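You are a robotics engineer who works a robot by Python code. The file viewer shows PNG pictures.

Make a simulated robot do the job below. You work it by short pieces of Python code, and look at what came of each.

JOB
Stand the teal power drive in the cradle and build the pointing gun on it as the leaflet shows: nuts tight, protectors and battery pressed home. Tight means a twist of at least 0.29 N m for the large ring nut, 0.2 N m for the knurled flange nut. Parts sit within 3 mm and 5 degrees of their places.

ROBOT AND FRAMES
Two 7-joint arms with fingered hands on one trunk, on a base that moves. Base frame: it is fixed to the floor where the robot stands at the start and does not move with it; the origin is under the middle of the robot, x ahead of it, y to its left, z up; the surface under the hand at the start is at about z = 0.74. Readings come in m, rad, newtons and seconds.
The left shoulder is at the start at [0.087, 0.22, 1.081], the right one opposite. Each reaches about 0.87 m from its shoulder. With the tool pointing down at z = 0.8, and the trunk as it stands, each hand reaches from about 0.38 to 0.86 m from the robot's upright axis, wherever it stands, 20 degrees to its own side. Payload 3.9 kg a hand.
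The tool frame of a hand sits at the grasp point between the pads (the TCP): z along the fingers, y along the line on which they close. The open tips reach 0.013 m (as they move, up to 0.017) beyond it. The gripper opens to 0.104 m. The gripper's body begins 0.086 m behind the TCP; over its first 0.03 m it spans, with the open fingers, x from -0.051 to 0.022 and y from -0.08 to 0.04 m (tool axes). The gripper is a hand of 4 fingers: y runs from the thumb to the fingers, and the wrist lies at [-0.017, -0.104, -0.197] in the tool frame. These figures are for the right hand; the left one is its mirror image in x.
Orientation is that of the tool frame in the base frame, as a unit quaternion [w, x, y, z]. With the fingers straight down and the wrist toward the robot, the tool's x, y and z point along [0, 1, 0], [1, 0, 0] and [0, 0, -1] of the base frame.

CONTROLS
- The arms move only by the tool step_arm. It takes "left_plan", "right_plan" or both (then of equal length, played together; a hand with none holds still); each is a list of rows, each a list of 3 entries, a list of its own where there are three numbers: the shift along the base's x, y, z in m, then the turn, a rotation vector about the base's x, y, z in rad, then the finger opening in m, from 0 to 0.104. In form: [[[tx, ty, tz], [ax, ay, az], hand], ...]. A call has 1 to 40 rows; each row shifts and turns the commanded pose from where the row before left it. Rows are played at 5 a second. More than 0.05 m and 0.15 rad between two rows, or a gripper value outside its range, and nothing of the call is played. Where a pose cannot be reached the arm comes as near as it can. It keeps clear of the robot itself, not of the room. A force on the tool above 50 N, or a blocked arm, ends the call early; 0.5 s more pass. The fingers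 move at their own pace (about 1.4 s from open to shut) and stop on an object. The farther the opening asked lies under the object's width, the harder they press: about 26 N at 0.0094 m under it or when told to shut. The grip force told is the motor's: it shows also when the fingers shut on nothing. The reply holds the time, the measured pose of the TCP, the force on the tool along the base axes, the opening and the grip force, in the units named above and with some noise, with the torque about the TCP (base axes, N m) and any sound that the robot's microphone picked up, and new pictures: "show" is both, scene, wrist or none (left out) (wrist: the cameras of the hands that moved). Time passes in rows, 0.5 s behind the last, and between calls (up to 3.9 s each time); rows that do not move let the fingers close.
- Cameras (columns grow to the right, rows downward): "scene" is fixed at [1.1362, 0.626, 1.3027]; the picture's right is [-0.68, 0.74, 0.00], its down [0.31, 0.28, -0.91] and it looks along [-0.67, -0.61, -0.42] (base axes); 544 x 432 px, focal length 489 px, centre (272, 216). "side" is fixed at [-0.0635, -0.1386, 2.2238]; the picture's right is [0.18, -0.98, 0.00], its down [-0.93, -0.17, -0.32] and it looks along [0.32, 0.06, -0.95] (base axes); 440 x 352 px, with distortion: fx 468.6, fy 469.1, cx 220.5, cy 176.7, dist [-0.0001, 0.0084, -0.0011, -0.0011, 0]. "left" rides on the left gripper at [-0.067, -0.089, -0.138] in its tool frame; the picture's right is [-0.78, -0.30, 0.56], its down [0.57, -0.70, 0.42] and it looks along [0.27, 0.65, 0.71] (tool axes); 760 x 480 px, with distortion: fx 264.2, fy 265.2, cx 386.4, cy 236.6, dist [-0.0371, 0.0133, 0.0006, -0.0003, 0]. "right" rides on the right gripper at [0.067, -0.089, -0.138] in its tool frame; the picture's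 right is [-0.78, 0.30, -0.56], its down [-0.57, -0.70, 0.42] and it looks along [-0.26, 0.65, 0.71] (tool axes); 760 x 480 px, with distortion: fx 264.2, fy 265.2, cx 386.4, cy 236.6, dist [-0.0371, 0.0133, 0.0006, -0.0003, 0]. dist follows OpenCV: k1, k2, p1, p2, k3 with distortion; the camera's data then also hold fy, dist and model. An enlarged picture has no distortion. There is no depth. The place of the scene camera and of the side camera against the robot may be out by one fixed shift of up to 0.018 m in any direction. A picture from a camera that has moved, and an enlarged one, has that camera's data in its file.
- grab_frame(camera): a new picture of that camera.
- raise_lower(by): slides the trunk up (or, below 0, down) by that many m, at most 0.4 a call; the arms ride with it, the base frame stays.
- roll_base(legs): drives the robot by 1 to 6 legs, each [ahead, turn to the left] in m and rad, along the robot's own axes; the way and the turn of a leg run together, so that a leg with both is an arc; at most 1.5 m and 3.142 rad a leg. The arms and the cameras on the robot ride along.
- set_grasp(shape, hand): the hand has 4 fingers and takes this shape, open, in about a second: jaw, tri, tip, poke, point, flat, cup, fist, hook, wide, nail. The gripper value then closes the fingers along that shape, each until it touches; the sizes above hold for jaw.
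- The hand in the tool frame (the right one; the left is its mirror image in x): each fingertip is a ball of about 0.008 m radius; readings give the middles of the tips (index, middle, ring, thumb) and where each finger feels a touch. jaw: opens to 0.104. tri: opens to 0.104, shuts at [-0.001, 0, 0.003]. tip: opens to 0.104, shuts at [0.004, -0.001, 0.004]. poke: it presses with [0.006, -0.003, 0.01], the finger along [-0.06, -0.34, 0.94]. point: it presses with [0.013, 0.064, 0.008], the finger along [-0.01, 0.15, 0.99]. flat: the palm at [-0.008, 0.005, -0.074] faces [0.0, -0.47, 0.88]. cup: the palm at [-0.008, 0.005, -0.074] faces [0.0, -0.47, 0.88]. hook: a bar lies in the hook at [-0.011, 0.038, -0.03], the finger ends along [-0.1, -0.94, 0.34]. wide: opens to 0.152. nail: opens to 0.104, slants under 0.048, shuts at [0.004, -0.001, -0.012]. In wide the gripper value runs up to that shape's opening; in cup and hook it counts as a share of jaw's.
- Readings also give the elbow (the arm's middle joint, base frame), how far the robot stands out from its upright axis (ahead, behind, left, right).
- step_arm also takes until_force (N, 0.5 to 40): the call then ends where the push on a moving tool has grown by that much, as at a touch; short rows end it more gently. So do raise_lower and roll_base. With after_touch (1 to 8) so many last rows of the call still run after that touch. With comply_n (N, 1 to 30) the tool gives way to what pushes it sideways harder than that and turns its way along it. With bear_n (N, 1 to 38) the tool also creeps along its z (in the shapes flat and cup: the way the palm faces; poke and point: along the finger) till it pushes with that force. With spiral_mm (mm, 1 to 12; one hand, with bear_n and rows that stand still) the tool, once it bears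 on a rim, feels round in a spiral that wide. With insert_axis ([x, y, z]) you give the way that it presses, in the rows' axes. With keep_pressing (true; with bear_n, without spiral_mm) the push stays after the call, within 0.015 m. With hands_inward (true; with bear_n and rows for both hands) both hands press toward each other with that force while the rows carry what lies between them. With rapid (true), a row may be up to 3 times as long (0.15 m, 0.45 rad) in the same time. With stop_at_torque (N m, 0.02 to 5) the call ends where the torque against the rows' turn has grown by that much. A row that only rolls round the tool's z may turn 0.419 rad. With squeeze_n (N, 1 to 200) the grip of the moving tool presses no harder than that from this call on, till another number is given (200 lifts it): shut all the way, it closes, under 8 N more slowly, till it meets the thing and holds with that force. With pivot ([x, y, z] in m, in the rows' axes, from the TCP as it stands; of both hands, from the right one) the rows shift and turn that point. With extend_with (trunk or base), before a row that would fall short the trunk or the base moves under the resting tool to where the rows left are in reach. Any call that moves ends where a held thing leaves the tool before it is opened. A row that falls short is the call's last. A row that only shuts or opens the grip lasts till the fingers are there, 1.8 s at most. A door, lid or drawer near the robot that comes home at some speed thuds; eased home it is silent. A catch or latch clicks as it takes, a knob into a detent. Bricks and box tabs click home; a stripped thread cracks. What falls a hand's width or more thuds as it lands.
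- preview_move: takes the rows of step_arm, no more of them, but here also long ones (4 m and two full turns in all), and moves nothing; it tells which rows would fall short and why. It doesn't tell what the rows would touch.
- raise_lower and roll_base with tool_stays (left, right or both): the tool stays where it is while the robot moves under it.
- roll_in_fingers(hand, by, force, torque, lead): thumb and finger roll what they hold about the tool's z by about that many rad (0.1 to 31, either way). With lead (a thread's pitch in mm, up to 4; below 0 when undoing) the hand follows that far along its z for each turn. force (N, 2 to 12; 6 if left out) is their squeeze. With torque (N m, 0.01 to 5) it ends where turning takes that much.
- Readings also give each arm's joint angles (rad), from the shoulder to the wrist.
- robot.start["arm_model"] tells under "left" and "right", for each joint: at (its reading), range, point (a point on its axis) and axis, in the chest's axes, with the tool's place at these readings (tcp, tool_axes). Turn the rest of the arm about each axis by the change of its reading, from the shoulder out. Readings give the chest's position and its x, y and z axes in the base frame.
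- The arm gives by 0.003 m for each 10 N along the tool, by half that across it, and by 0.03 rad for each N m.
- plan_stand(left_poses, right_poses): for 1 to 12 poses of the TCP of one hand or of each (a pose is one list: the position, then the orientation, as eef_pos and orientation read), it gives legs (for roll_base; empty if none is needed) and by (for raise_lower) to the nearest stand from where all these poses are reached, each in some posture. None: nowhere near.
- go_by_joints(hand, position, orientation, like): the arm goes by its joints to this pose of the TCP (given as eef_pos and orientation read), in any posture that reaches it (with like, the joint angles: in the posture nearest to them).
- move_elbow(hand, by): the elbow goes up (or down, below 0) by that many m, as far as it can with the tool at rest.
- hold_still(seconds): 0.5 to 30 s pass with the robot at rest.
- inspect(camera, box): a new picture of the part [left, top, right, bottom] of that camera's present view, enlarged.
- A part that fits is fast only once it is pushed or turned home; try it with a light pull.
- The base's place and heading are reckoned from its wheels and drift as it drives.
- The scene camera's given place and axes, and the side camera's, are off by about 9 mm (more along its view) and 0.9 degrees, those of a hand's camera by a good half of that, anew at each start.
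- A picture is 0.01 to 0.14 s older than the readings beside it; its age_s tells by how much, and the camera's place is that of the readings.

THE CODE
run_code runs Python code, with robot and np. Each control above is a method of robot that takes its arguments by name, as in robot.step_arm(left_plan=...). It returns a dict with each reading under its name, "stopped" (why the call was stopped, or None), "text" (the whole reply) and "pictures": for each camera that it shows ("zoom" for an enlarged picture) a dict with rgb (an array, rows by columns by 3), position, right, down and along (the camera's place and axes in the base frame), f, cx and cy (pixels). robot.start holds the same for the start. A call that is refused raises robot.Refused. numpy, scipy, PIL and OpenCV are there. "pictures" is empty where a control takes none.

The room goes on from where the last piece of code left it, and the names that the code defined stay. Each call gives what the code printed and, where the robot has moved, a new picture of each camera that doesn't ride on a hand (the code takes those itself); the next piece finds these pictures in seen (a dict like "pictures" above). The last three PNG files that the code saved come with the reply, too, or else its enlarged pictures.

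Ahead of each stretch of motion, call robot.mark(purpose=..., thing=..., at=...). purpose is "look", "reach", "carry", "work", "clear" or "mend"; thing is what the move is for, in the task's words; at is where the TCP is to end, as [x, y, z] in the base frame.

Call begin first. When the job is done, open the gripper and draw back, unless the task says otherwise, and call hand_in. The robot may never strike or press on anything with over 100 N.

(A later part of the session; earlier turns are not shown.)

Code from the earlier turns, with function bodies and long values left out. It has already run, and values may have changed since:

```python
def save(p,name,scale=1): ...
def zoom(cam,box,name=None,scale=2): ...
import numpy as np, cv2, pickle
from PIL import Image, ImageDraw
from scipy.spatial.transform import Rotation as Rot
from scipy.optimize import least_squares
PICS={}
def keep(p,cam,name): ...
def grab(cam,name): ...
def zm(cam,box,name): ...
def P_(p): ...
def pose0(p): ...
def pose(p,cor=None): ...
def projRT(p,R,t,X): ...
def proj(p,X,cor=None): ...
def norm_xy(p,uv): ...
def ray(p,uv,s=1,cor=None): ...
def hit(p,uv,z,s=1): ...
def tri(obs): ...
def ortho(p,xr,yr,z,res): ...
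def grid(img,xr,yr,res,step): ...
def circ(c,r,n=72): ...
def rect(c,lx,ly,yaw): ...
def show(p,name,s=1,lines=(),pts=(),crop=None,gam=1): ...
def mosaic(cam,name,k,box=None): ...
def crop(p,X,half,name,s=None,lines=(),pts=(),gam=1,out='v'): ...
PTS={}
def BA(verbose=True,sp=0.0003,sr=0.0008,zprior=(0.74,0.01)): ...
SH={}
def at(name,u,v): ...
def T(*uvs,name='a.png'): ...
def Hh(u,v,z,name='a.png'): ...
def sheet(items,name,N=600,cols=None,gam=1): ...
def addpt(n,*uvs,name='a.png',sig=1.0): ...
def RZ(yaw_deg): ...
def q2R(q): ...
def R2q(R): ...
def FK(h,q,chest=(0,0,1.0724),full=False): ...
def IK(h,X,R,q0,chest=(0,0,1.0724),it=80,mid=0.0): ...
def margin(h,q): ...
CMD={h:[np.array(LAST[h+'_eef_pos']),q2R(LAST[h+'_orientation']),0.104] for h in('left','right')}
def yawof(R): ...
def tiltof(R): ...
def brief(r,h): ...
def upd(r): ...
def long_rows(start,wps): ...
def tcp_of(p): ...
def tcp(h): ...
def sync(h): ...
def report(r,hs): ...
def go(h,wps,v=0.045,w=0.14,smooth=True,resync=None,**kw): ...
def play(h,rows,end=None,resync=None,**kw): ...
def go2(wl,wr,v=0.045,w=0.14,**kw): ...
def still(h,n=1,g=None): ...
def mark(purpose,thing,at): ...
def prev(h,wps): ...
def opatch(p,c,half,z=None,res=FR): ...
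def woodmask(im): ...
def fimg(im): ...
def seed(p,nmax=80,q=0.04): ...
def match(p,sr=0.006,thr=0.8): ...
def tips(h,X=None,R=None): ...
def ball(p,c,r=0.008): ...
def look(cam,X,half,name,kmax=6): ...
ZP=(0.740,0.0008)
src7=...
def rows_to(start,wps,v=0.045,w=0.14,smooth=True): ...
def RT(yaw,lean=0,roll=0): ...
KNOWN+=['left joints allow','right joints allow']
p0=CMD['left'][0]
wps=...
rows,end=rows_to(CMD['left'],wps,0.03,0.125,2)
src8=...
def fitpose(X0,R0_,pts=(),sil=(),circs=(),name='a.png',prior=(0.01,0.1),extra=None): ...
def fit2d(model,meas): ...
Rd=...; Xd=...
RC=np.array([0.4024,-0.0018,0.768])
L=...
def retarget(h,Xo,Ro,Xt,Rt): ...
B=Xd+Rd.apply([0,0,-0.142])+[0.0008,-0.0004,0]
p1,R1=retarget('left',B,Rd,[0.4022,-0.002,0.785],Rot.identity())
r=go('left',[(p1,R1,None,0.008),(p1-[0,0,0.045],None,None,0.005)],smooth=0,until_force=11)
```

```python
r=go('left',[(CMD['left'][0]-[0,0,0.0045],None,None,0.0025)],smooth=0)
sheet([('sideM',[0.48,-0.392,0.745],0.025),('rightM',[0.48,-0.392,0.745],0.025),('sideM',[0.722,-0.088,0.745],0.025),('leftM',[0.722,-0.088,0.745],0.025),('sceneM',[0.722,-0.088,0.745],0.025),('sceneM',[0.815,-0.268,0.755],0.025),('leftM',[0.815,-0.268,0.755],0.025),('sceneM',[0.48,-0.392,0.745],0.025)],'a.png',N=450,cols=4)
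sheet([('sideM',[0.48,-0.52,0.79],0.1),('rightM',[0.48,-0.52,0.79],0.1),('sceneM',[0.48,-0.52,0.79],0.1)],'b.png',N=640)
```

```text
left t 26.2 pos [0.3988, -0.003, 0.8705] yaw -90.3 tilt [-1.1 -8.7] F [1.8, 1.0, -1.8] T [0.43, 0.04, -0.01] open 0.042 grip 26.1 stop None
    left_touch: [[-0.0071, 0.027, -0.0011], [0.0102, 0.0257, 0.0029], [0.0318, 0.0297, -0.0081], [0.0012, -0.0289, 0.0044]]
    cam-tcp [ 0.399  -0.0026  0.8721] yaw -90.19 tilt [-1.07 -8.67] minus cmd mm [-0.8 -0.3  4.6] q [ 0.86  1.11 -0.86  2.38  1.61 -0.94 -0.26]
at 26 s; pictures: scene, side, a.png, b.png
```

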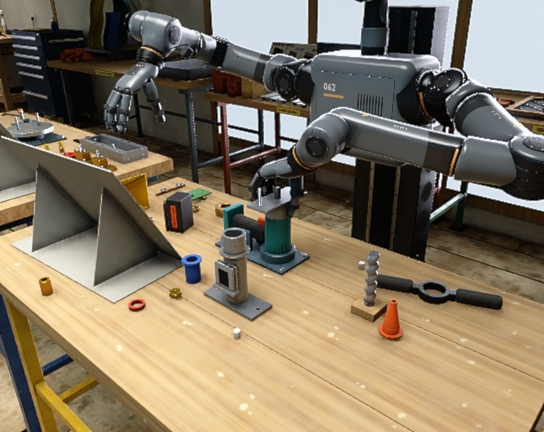

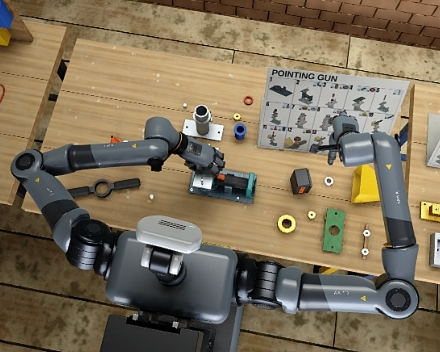

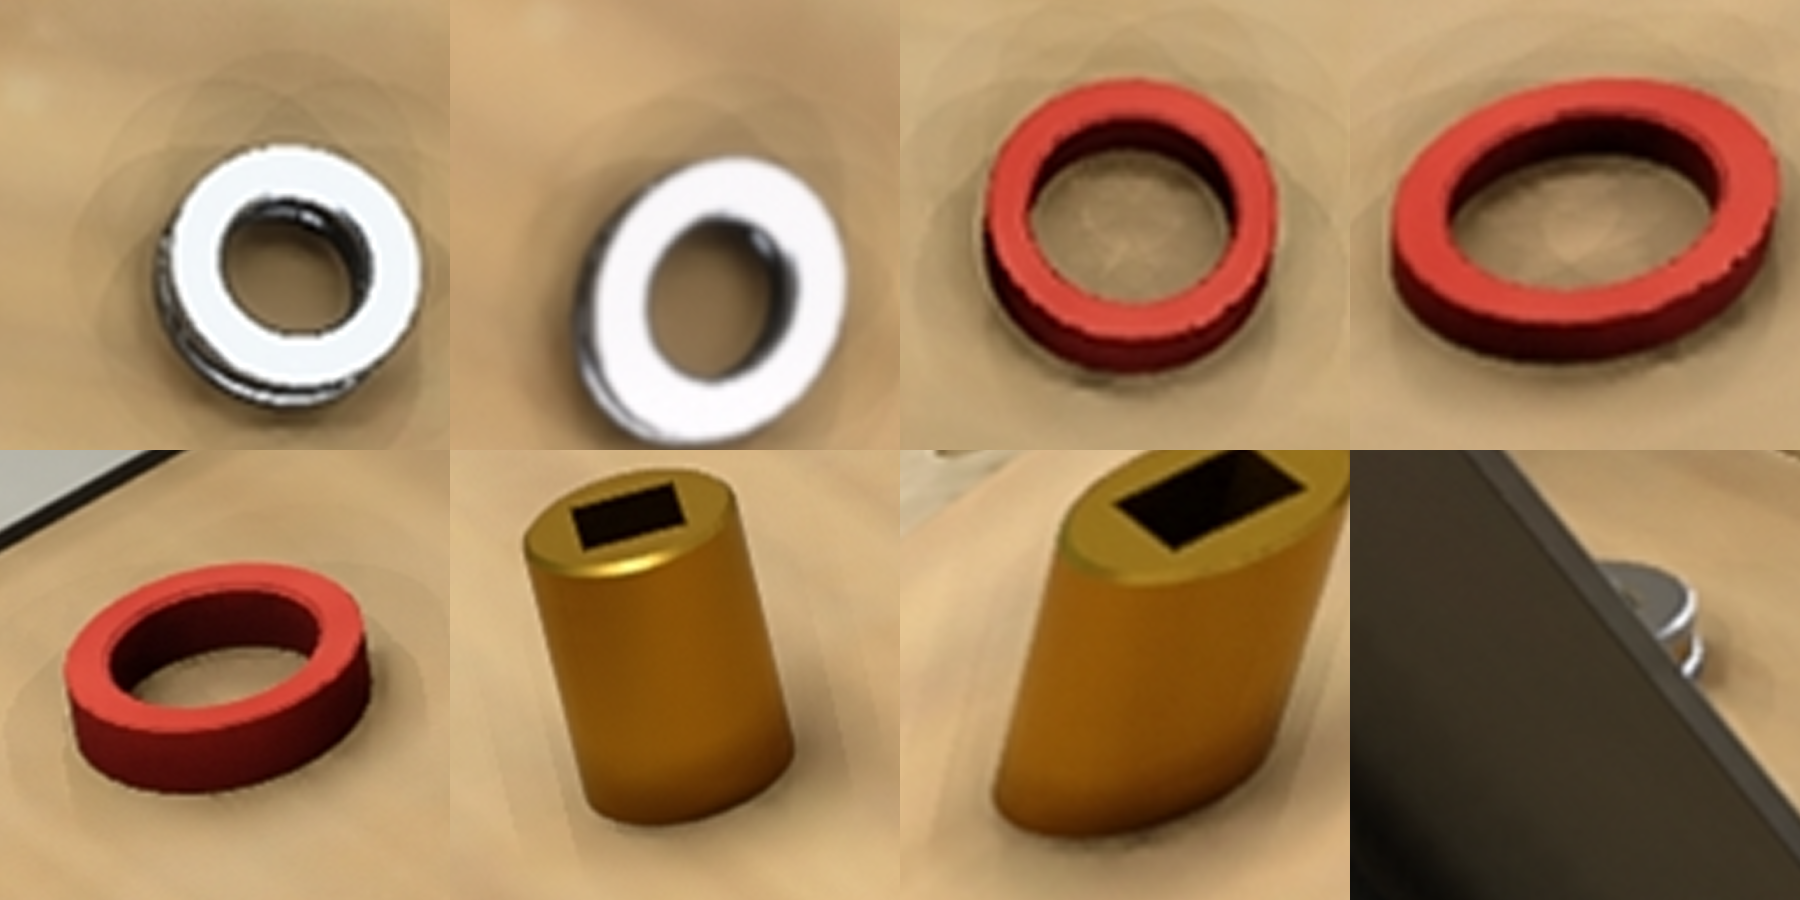

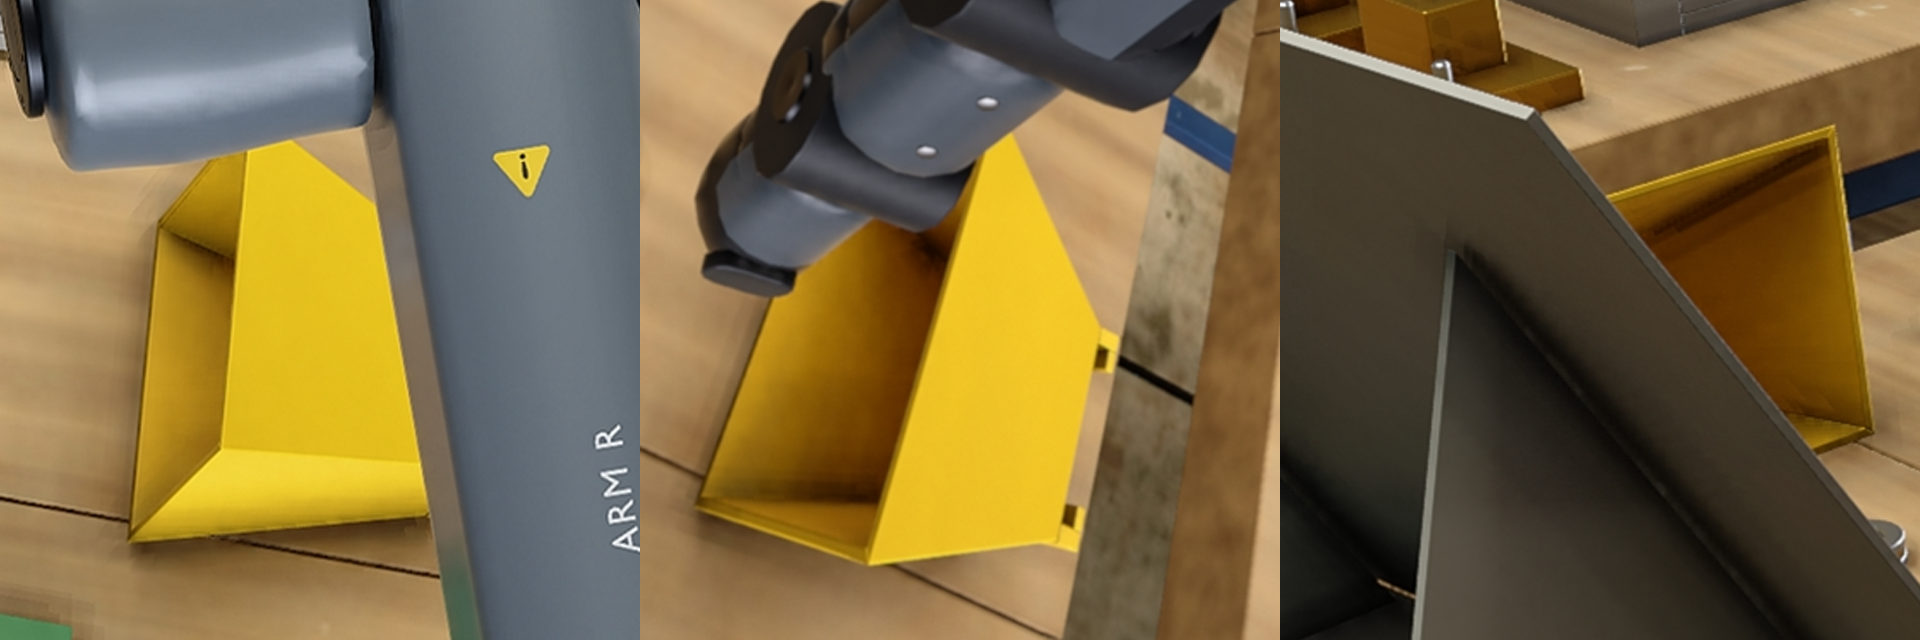

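```python
print('bearing',T((297,266),(720,300))); Xb=T((297,266),(720,300))[0]
print(' r',np.linalg.norm(Hh(172,266,Xb[2])-Hh(422,266,Xb[2]))/2,np.linalg.norm(Hh(221,266,Xb[2])-Hh(374,266,Xb[2]))/2)
print('red',T((1133,208),(1586,198),(215,648))); Xr=T((1133,208),(1586,198),(215,648))[0]
print(' r',np.linalg.norm(Hh(987,208,Xr[2])-Hh(1278,208,Xr[2]))/2,np.linalg.norm(Hh(1030,208,Xr[2])-Hh(1235,208,Xr[2]))/2)
Xc=T((629,517),(1211,497))[0]; print('coupling',T((629,517),(1211,497)))
sq=[Hh(*q,Xc[2]) for q in [(571,509),(674,482),(686,524),(583,551)]]; print(np.array(sq)); print([(round(np.degrees(np.arctan2(*(sq[(i+1)%4]-sq[i])[[1,0]])),1),round(np.linalg.norm(sq[(i+1)%4]-sq[i]),4)) for i in range(4)])
sq=[Hh(*q,Xc[2]) for q in [(1114,503),(1173,552),(1308,489)]]; print([(round(np.degrees(np.arctan2(*(sq[i+1]-sq[i])[[1,0]])),1),round(np.linalg.norm(sq[i+1]-sq[i]),4)) for i in range(2)])
print(' r',np.linalg.norm(Hh(524,548,Xc[2]-0.001)-Hh(736,496,Xc[2]-0.001))/2)
print('hopper top near',T((221,448),(868,563),(1834,126),name='b.png'),'bottom near',T((130,541),(697,507),(1873,431),name='b.png'),'far bottom',Hh(158,224,0.741,'b.png'))
print('leaflet top corner',tri([('sideM',(1486/0.65,161/0.65)),('scene0',(0,139))]),tri([('sideM',(933/0.65,107/0.65)),('rightM',(667/0.8,37/0.8))]), hit('sideM',(889/0.65,418/0.65),0.742))
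mark('clear','teal power drive',[0.44,0.27,0.97])
r=play('left',still('left',1,0.085))
p0=sync('left')[0]
r=go('left',[(p0+[0,0,0.085],RT(-90,0),None,0.03),([0.425,0.14,0.985],None,None),([0.44,0.265,0.96],None,0.05)],smooth=2)
look('scene',[0.40,-0.04,0.84],0.1,'s1'); look('side',[0.40,-0.05,0.84],0.1,'s2'); mosaic('left','L7',2)
sheet([('s1',[0.40,-0.0,0.88],0.08),('s2',[0.40,-0.0,0.88],0.08),('L7',[0.40,0,0.88],0.08)],'a.png',N=640,gam=0.7)
```

```text
bearing (array([ 0.4747, -0.3992,  0.7501]), array([0.2, 0.2]))
 r 0.013836897307968403 0.008468182899244635
red (array([ 0.7223, -0.0888,  0.7486]), array([0.2, 0.3, 0.2]))
 r 0.016137353694937056 0.011368238852064663
coupling (array([ 0.8145, -0.2717,  0.7738]), array([0., 0.]))
[[ 0.8179 -0.2783  0.7738]
 [ 0.8078 -0.275   0.7738]
 [ 0.811  -0.2653  0.7738]
 [ 0.8211 -0.2686  0.7738]]
[(np.float64(162.1), np.float64(0.0106)), (np.float64(71.3), np.float64(0.0102)), (np.float64(-18.2), np.float64(0.0106)), (np.float64(-108.2), np.float64(0.0102))]
[(np.float64(161.2), np.float64(0.0105)), (np.float64(-107.7), np.float64(0.0107))]
 r 0.010873743716504791
hopper top near (array([ 0.4134, -0.4789,  0.8449]), array([0.3, 0.4, 0.1])) bottom near (array([ 0.4135, -0.4797,  0.7411]), array([0.1, 0.1, 0.1])) far bottom [ 0.5221 -0.4789  0.741 ]
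leaflet top corner (array([ 0.7358, -0.5561,  1.    ]), array([0.2222, 0.2222])) (array([ 0.7032, -0.1366,  1.0055]), array([0.5063, 0.5063])) [ 0.5552 -0.1467  0.742 ]
left t 29.9 pos [0.3983, -0.0028, 0.87] yaw -90.1 tilt [-1.3 -8.5] F [-0.9, 0.0, 0.7] T [-0.01, -0.01, -0.01] open 0.087 grip 0.1 stop None
    left_mean force: [0.19, -0.33, -1.85] | right_mean force: [-0.06, 0.06, -0.01]
    cam-tcp [ 0.3993 -0.0013  0.8713] yaw -90.15 tilt [-1.3  -8.46] minus cmd mm [-0.5  1.   3.8] q [ 0.86  1.11 -0.86  2.38  1.61 -0.94 -0.26]
left t 32.8 pos [0.4393, 0.2624, 0.9557] yaw -90.2 tilt [-0.  -0.1] F [0.4, -0.9, 0.0] T [-0.01, -0.01, 0.02] open 0.0496 grip 0.0 stop None
    cam-tcp [0.4394 0.2641 0.9548] yaw -90.15 tilt [-0.09 -0.28] minus cmd mm [-0.6 -0.9 -5.2] q [ 0.58  1.73 -0.33  2.08  2.38 -1.3  -1.  ]
at 33 s; pictures: scene, side, a.png
```

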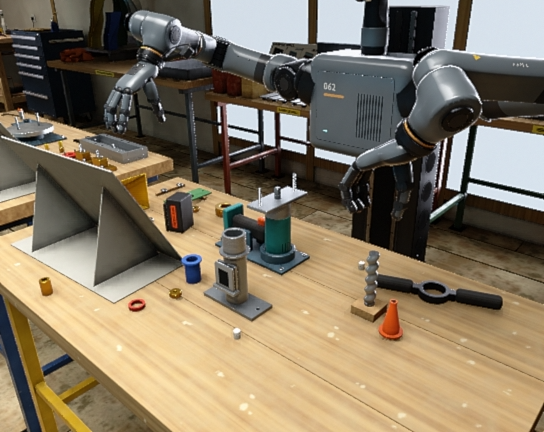

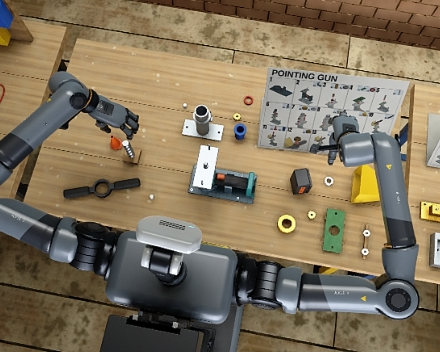

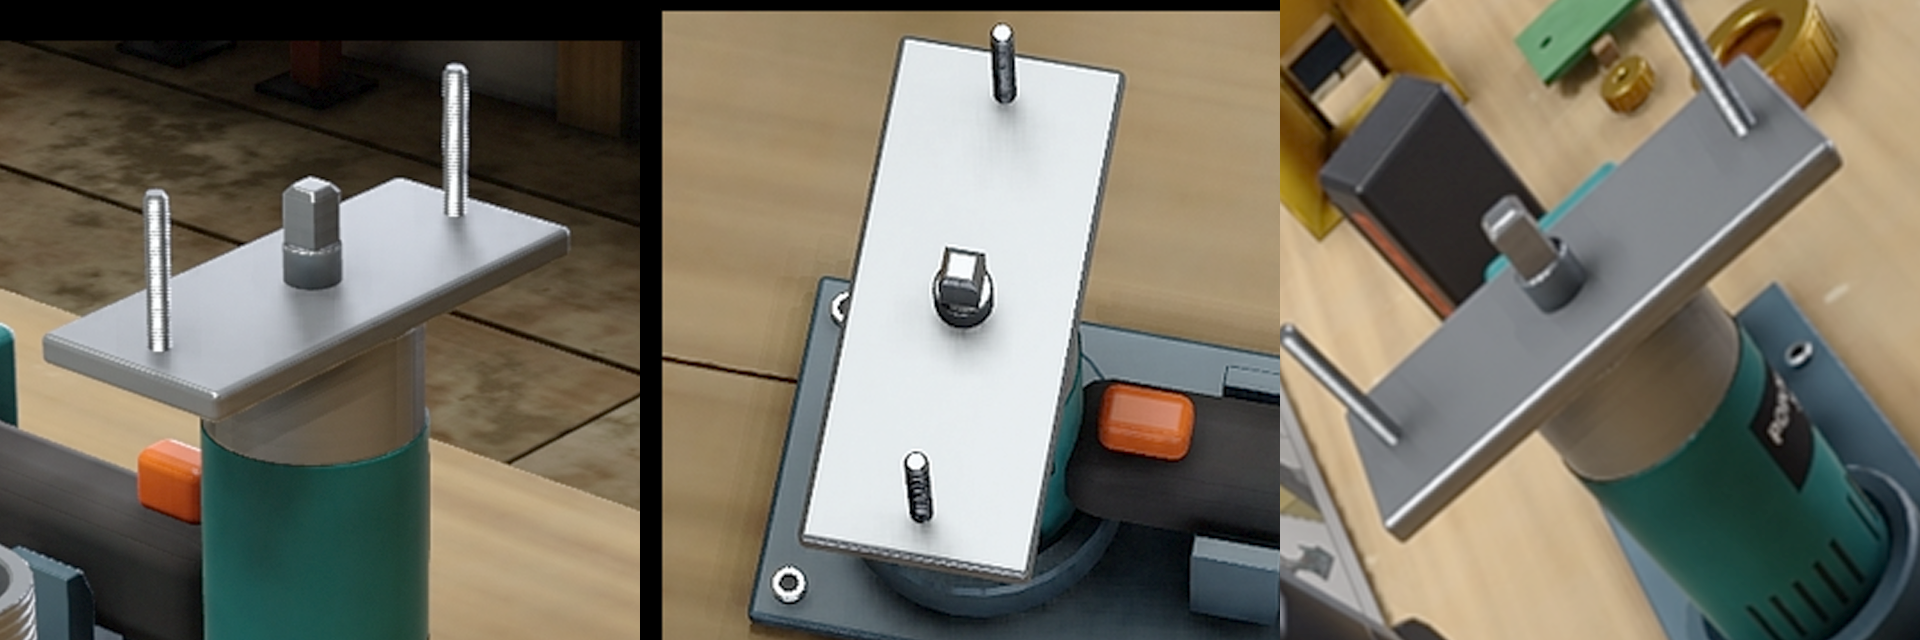

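```python
def keepas(old,new):
    PICS[new]=PICS[old]
    for nm in SH:
        for q in SH[nm][2]:
            if q.get('src')==old: q['src']=new
keepas('s1','sA1'); keepas('s2','sA2')
print(addpt('sF',(155,191),(1001,33),(1289,329)),addpt('sN',(455,66),(916,461)),addpt('sQ',(310,185),(962,266),(1499,207)))
print(addpt('p1',(43,337),(1125,74),(1343,414),sig=2),addpt('p2',(217,393),(903,38),(1388,520),sig=2),addpt('p3',(569,231),(803,536),(1838,150),sig=2),addpt('p4',(400,179),(1030,571),(1745,55),sig=2))
mosaic('side','sideM2',6,[40,120,240,260]); seed('sideM2'); seed('L7')
for p in ['L7','sideM2','sideM','sceneM','rightM']: match(p,thr=0.72)
def ba(v=1): return BA(v,sp=0.0006,sr=0.0015,zprior=ZP)
e=ba(2)
for n in 'sF sN sQ p1 p2 p3 p4 ring'.split(): print(n,PTS[n])
AX=(PTS['sF']+PTS['sN'])/2; print(AX,np.degrees(np.arctan2(*(PTS['sF']-PTS['sN'])[[1,0]])),np.linalg.norm(PTS['sF']-PTS['sN']))
sheet([('sA2',PTS['sQ']-[0,0,0.01],0.018),('sA1',PTS['sQ']-[0,0,0.01],0.022),('L1',PTS['sq']-[0,0,0.01],0.018)],'a.png',N=600,gam=0.7)
```

```text
(array([ 0.4571, -0.0009,  0.9314]), array([0.3, 0.2, 0.3])) (array([ 0.3452, -0.0013,  0.9317]), array([0.1, 0.1])) (array([ 0.4014, -0.0016,  0.9172]), array([0.9, 0.5, 1.1]))
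(array([ 0.4692, -0.0292,  0.8909]), array([0.7, 1. , 1.3])) (array([0.4677, 0.027 , 0.8917]), array([0.7, 0.3, 0.8])) (array([0.3343, 0.0268, 0.8898]), array([0.7, 0.5, 0.6])) (array([ 0.3348, -0.0296,  0.8912]), array([0.8, 0.7, 0.1]))
L7 matched 22 median off mm [ 0.92 -1.43  0.  ] sd [0.25 0.76 0.  ]
sideM2 matched 22 median off mm [-0.06  0.05  0.  ] sd [0.13 0.24 0.  ]
sideM matched 31 median off mm [-0.02  0.02  0.  ] sd [0.14 0.39 0.  ]
sceneM matched 20 median off mm [ 0.02 -0.02  0.  ] sd [0.09 0.11 0.  ]
rightM matched 8 median off mm [-0.08 -0.    0.  ] sd [0.2  0.26 0.  ]
scene rot mrad [ 1.3  6.5 20.6] mm [13.6 10.6 -9.4] sd [0.4 3.2 1.5 2.6 1.  2.9]
side rot mrad [-3.8  2.9  0.3] mm [-10.7  -1.2  -1. ] sd [0.8 1.4 3.3 2.8 1.6 5.4]
left rot mrad [-10.6   1.8  -4. ] mm [ 0.4 -1.4 10.9] sd [2.1 1.7 2.6 0.6 0.8 1.3]
right rot mrad [-4.  -5.5 -1.1] mm [ 3.5  5.2 -9.3] sd [2.8 2.9 2.9 2.3 1.6 1.9]
table z 0.7400 +- 0.0008 cost 148.9 n 401
  L1 25 med 0.20 [] [ 1.3  0.3 -0.5  0.5 -0.   0.3]
  L2 19 med 0.22 [('sq', np.float64(6.7))] [-0.2 -0.5  0.1 -0.7  0.1 -0.6]
  L7 28 med 0.47 [('f11', np.float64(5.1))] [-1.2  0.6  0.8  0.2 -0.1 -0.3]
  leftM 37 med 0.27 [] [-0.3 -0.3 -0.6 -0.  -0.1  0.6]
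  rightM 20 med 0.39 [] [-0.2 -0.3 -0.1  0.1  0.1 -0. ]
  sA1 7 med 0.44 [] [0. 0. 0. 0. 0. 0.]
  sA2 7 med 0.43 [] [0. 0. 0. 0. 0. 0.]
  sceneM 54 med 0.16 [] [0. 0. 0. 0. 0. 0.]
  sideM 75 med 0.42 [('f66', np.float64(6.5))] [0. 0. 0. 0. 0. 0.]
  sideM1 21 med 0.30 [] [0. 0. 0. 0. 0. 0.]
  sideM2 33 med 0.38 [] [0. 0. 0. 0. 0. 0.]
sF [ 0.4576 -0.0013  0.9313]
sN [ 0.3458 -0.0017  0.9316]
sQ [ 0.4018 -0.0019  0.9164]
p1 [ 0.4693 -0.0295  0.8902]
p2 [0.4681 0.0267 0.8911]
p3 [0.3345 0.0265 0.8897]
p4 [ 0.3349 -0.0297  0.8907]
ring [ 0.4028 -0.0021  0.7683]
[ 0.4017 -0.0015  0.9315] 0.21682236275799235 0.11179698982009495
at 33 s; pictures: a.png
```

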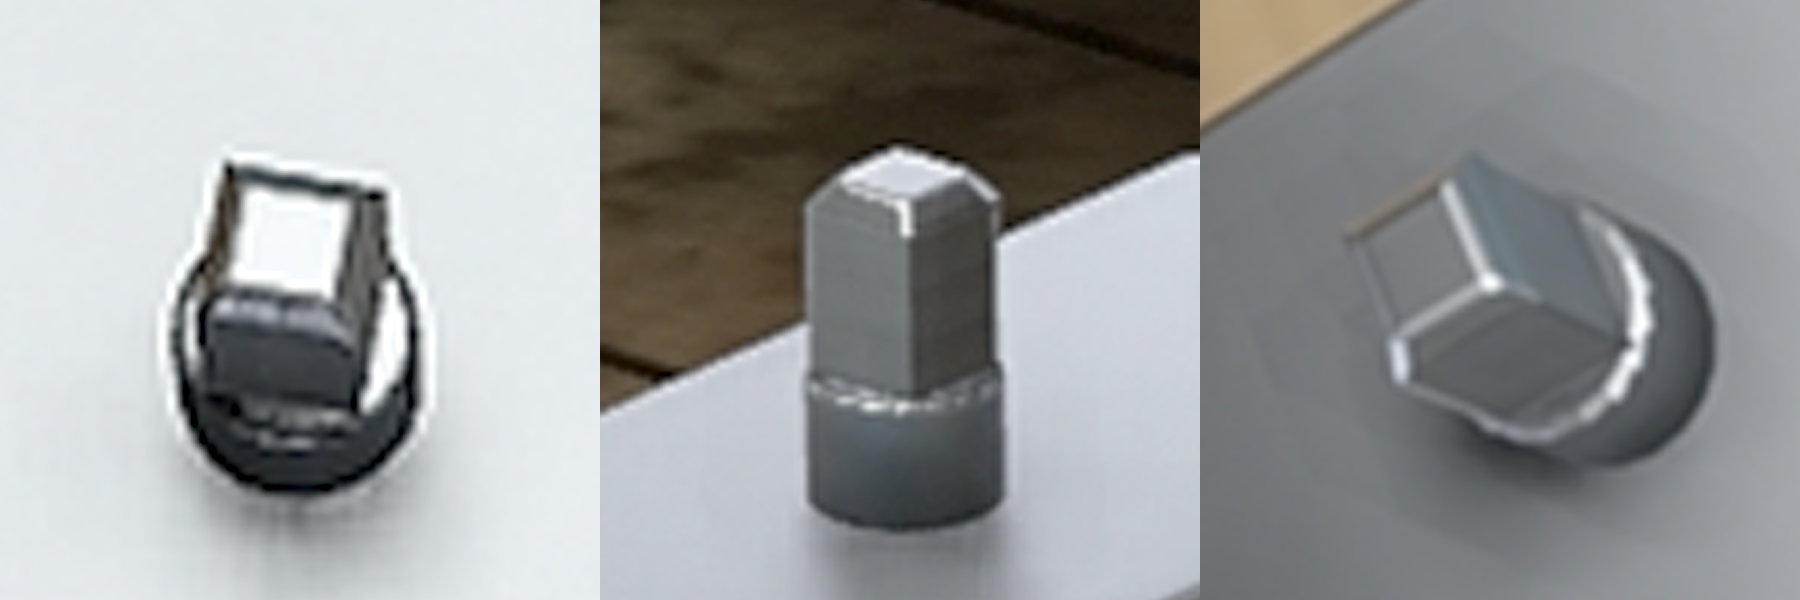

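```python
AX=np.array([0.4017,-0.0016,0.8903])
CP=np.array([0.8145,-0.2717,0.7738])
show('L7','a.png',0.85)
p=mosaic('scene','sceneT',2); show('sceneT','b.png',1.2,gam=0.6)
p=mosaic('side','sideT',2); show('sideT','c.png',1.3,gam=0.7)
```

```text
at 33 s; pictures: a.png, b.png, c.png
```

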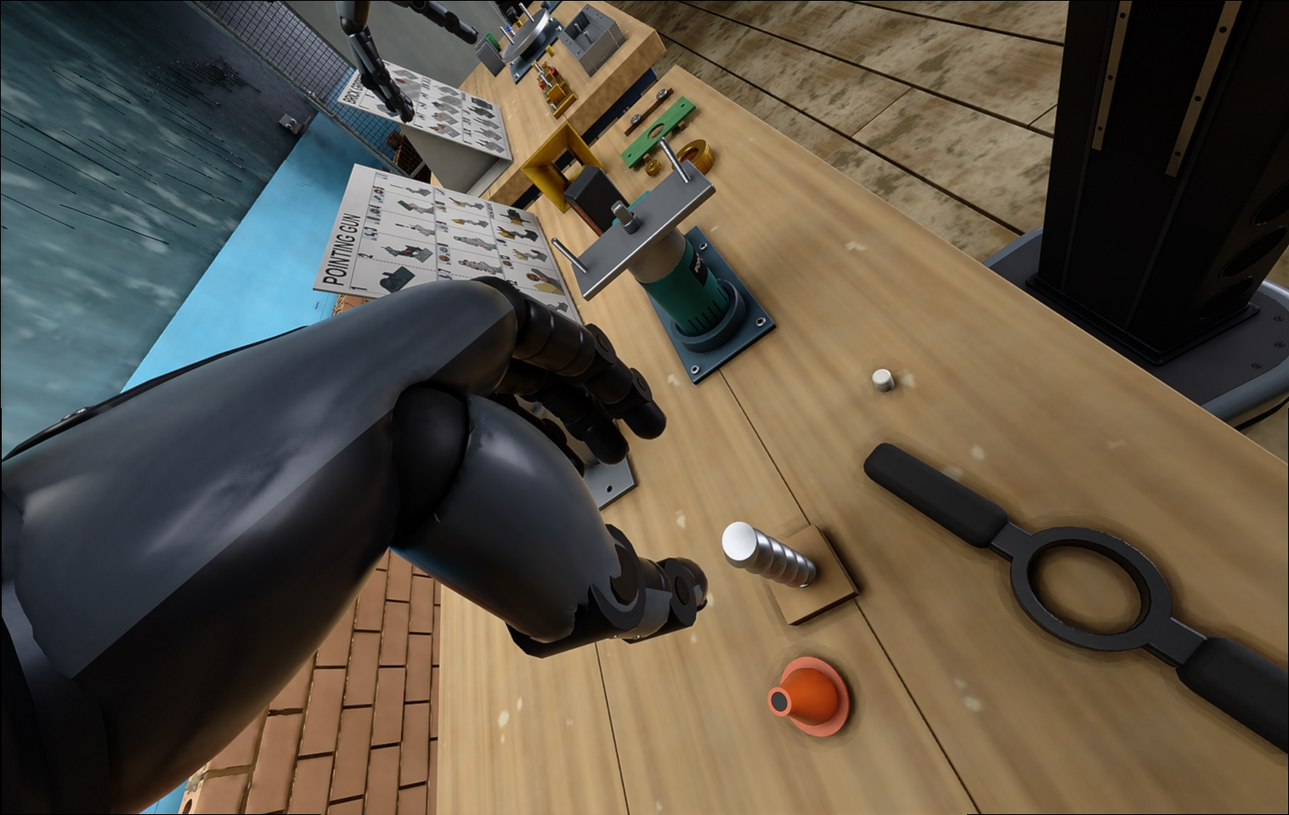

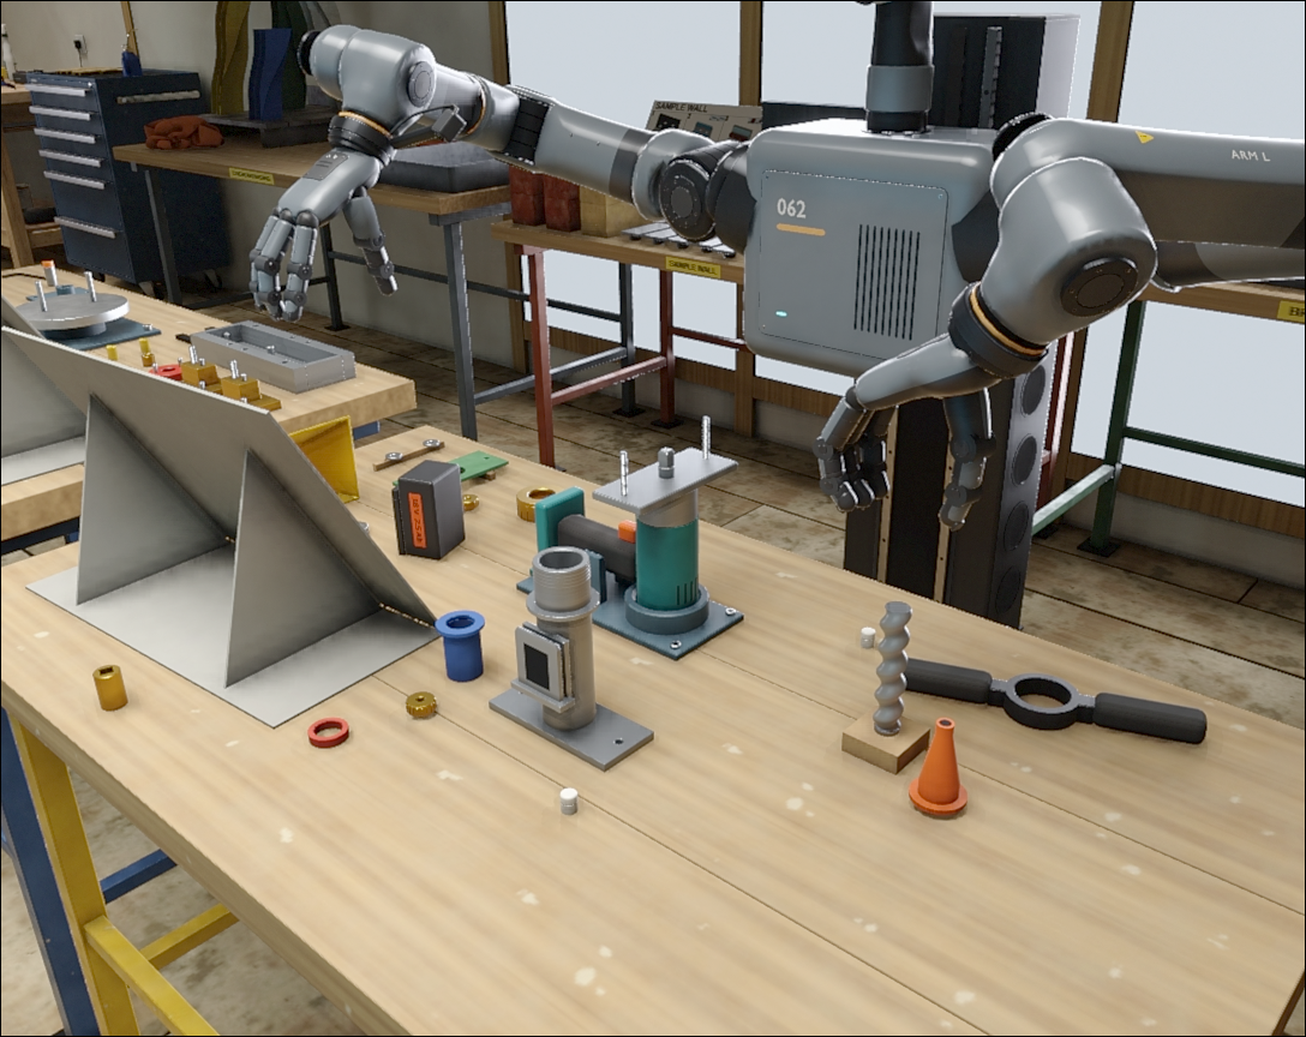

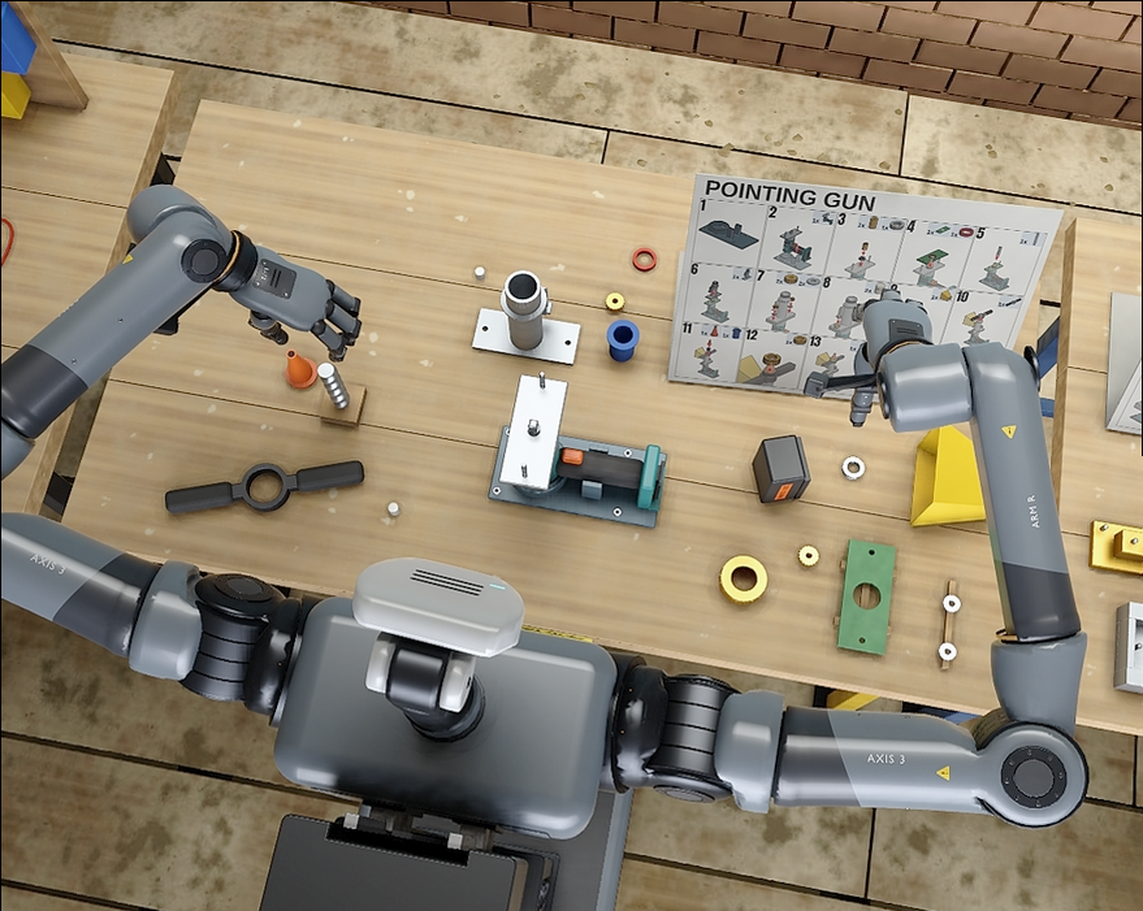

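```python
Xb=np.array([0.4747,-0.3992,0.750])
mark('reach','bearing',[Xb[0],Xb[1],0.745])
r=robot.set_grasp(shape='nail',hand='right'); upd(r); brief(r,'right'); print(r['right_fingertips'])
CMD['right'][2]=0.104
r=go('right',[([Xb[0]+0.0,Xb[1]-0.004,0.87],RZ(0),0.04),([Xb[0],Xb[1]-0.004,0.80],None,0.04,0.03)],smooth=2)
print(r['right_fingertips'])
mosaic('right','R1',2); tr=tips('right')
show('R1','a.png',0.9,lines=[circ(Xb,0.014)]+[ball('R1',c) for c in tr])
look('scene',tr[0]+[0,0,0.03],0.08,'s1'); look('side',Xb,0.08,'s2')
```

```text
right t 33.7 pos [0.4949, -0.3482, 1.0189] yaw 0.2 tilt [0. 0.] F [0.1, -0.7, 0.8] T [0.02, -0.01, -0.02] open 0.0979 grip 0.0 stop None
[[0.0112, 0.0575, 0.003], [-0.0109, -0.0039, -0.0419], [-0.0304, -0.0081, -0.049], [-0.0007, -0.06, 0.0011]]
right t 36.0 pos [0.4741, -0.4056, 0.7986] yaw 0.2 tilt [-0.1  0.1] F [0.2, -0.5, -0.6] T [0.03, 0.02, -0.01] open 0.0393 grip 0.0 stop None
    cam-tcp [ 0.4748 -0.4053  0.7992] yaw -0.09 tilt [-0.15  0.01] minus cmd mm [ 0.1 -2.1 -0.8] q [-0.36  1.33  0.26  1.9  -1.92  0.92 -2.95]
[[0.0103, 0.0259, -0.0121], [-0.0107, -0.0036, -0.046], [-0.0303, -0.0065, -0.0541], [0.0011, -0.0283, -0.0125]]
at 36 s; pictures: scene, side, a.png
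```

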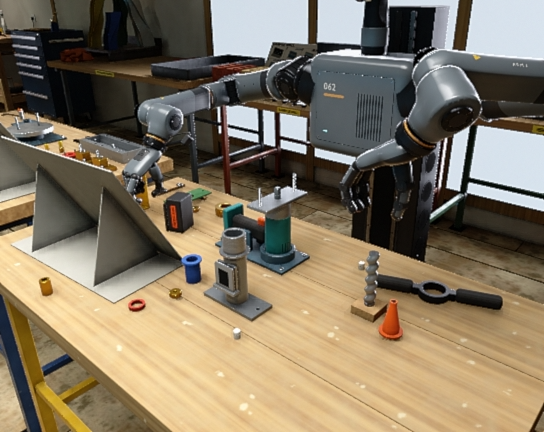

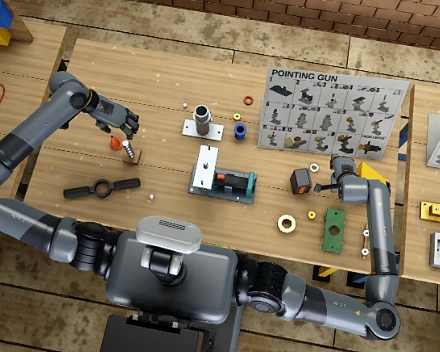

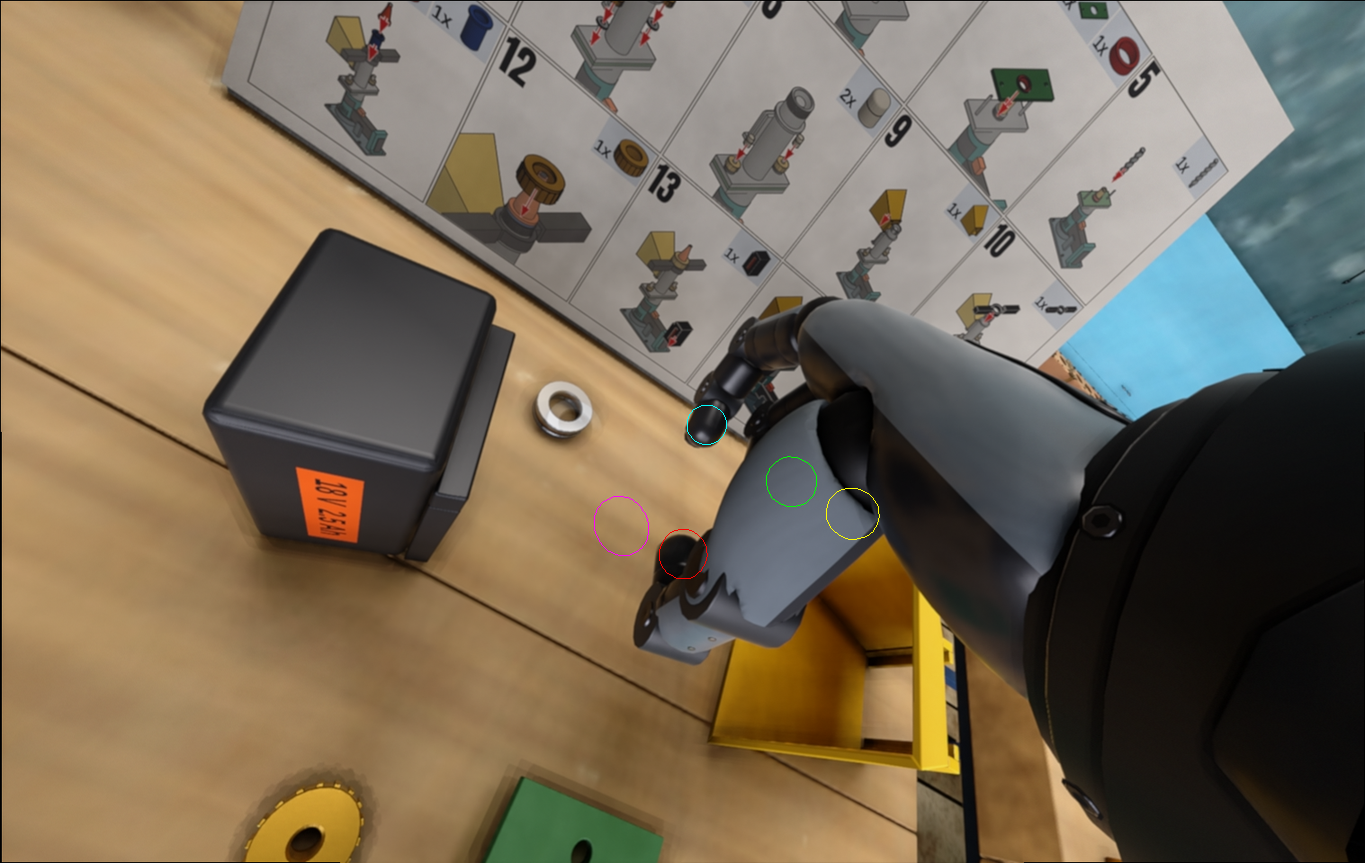

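```python
mosaic('side','sideM3',6,[40,40,420,275]); seed('R1'); seed('sideM3')
for p in ['R1','sideM3','rightM','sideM','sceneM']: match(p,thr=0.72)
e=ba(1)
Xn=hit('R1',(564/0.9,406/0.9),0.750); print(Xn)
a=PICS['sideM']['rgb'].astype(int); b=PICS['sideM3']['rgb'].astype(int); h=min(len(a),len(b)); w=min(a.shape[1],b.shape[1])
Image.fromarray(((a[:h,:w]+b[:h,:w])//2).astype('u1')).resize((w*55//100,h*55//100)).save('b.png')
sheet([('sideM3',Xn,0.03),('R1',Xn,0.03),('R1',[0.353,-0.352,0.752],0.05)],'a.png',N=500)
```

```text
R1 matched 1 median off mm [-0.83 -1.47  0.  ] sd [0. 0. 0.]
sideM3 matched 56 median off mm [-0.01  0.03  0.  ] sd [0.27 0.32 0.  ]
rightM matched 17 median off mm [0.22 0.38 0.  ] sd [0.41 0.42 0.  ]
sideM matched 48 median off mm [-0.01  0.06  0.  ] sd [0.38 0.45 0.  ]
sceneM matched 28 median off mm [-0.01  0.06  0.  ] sd [0.16 0.27 0.  ]
scene rot mrad [ 1.3  7.  20.9] mm [13.2 10.6 -9.3] sd [0.3 3.1 1.4 2.5 1.  2.3]
side rot mrad [-3.8  3.5  1. ] mm [-11.8  -1.   -1.1] sd [0.7 1.3 3.2 2.6 1.4 4.2]
left rot mrad [-10.2   2.2  -3.5] mm [ 0.4 -1.3 10.9] sd [2.  1.7 2.5 0.6 0.8 1.1]
right rot mrad [-4.5 -5.5 -1.7] mm [ 3.1  4.7 -9.2] sd [2.4 2.4 2.7 1.8 1.5 1.7]
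table z 0.7400 +- 0.0008 cost 202.1 n 583
[ 0.5119 -0.3452  0.75  ]
at 36 s; pictures: b.png, a.png
```

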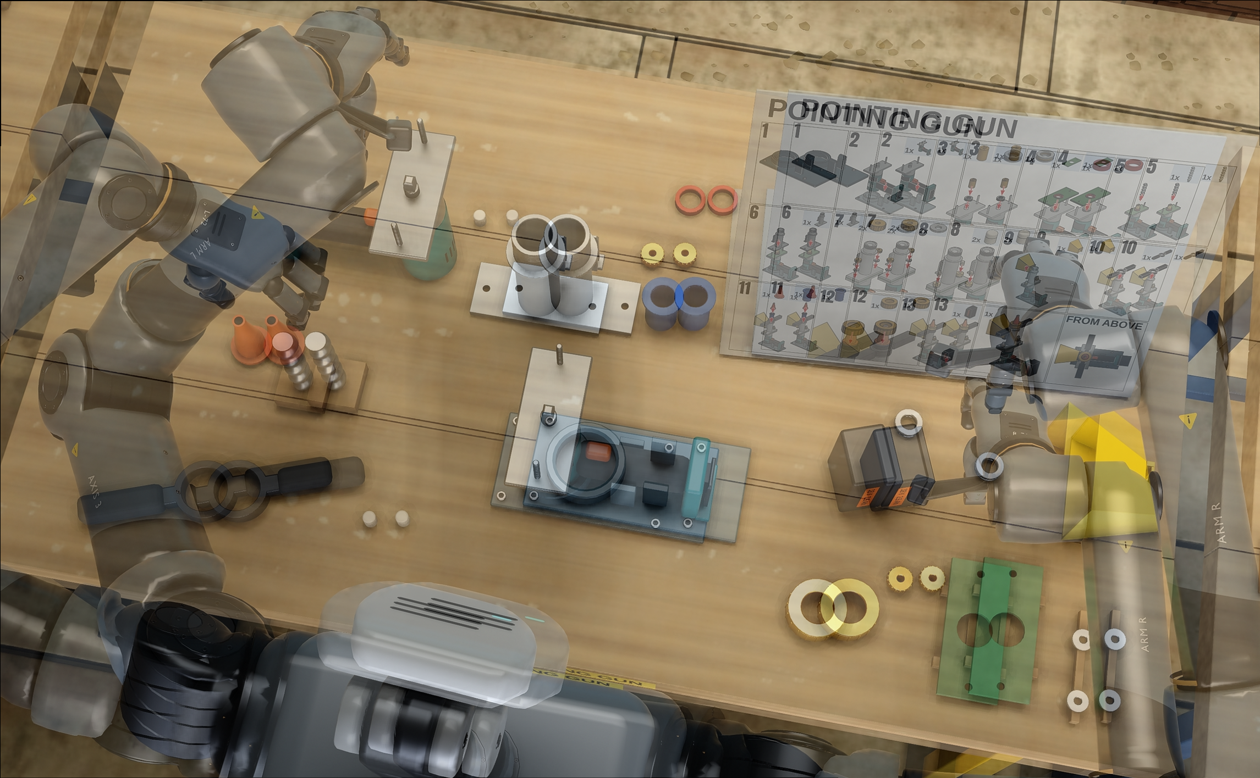

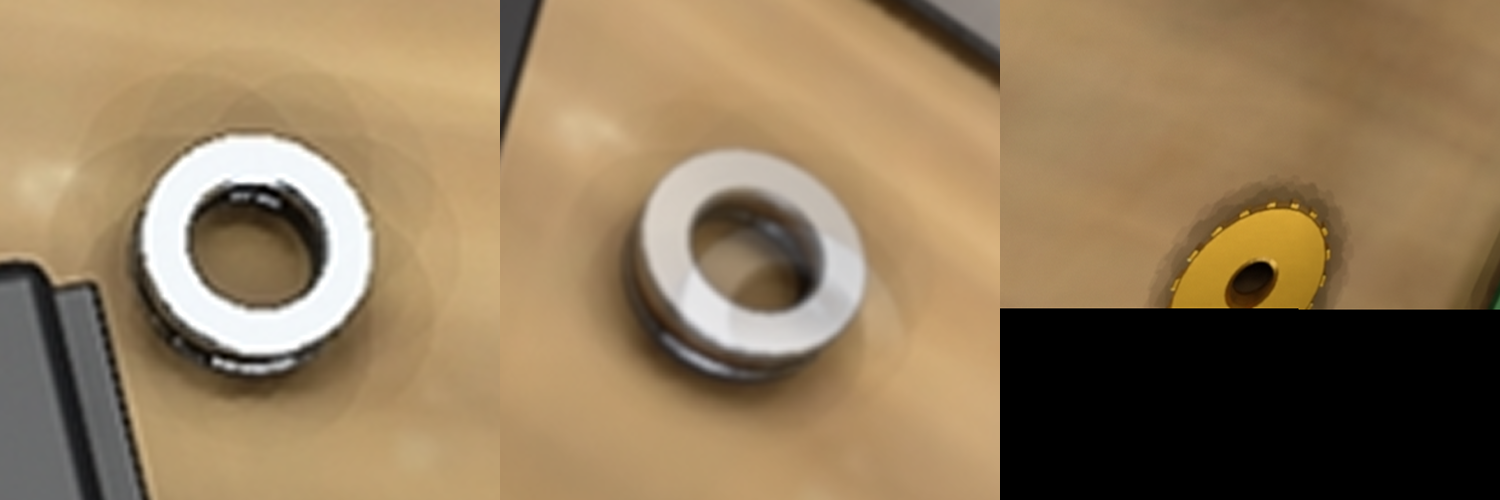

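```python
p=zoom('side',[352,128,398,165],'b.png',2.2)
look('right',Xn,0.03,'R1z'); PICS['R1z']['grp']='R1'; PICS['R1z']['adj']=PICS['R1']['adj']
look('scene',[0.47,-0.31,0.78],0.07,'s1')
sheet([('R1z',Xn,0.03),('sideM3',[0.46,-0.31,0.79],0.08),('R1',[0.46,-0.31,0.79],0.08),('s1',[0.46,-0.31,0.79],0.08)],'a.png',N=480,gam=0.7)
p=zoom('side',[338,125,372,165],'c.png',2)
```

```text
at 36 s; pictures: b.png, a.png, c.png
```

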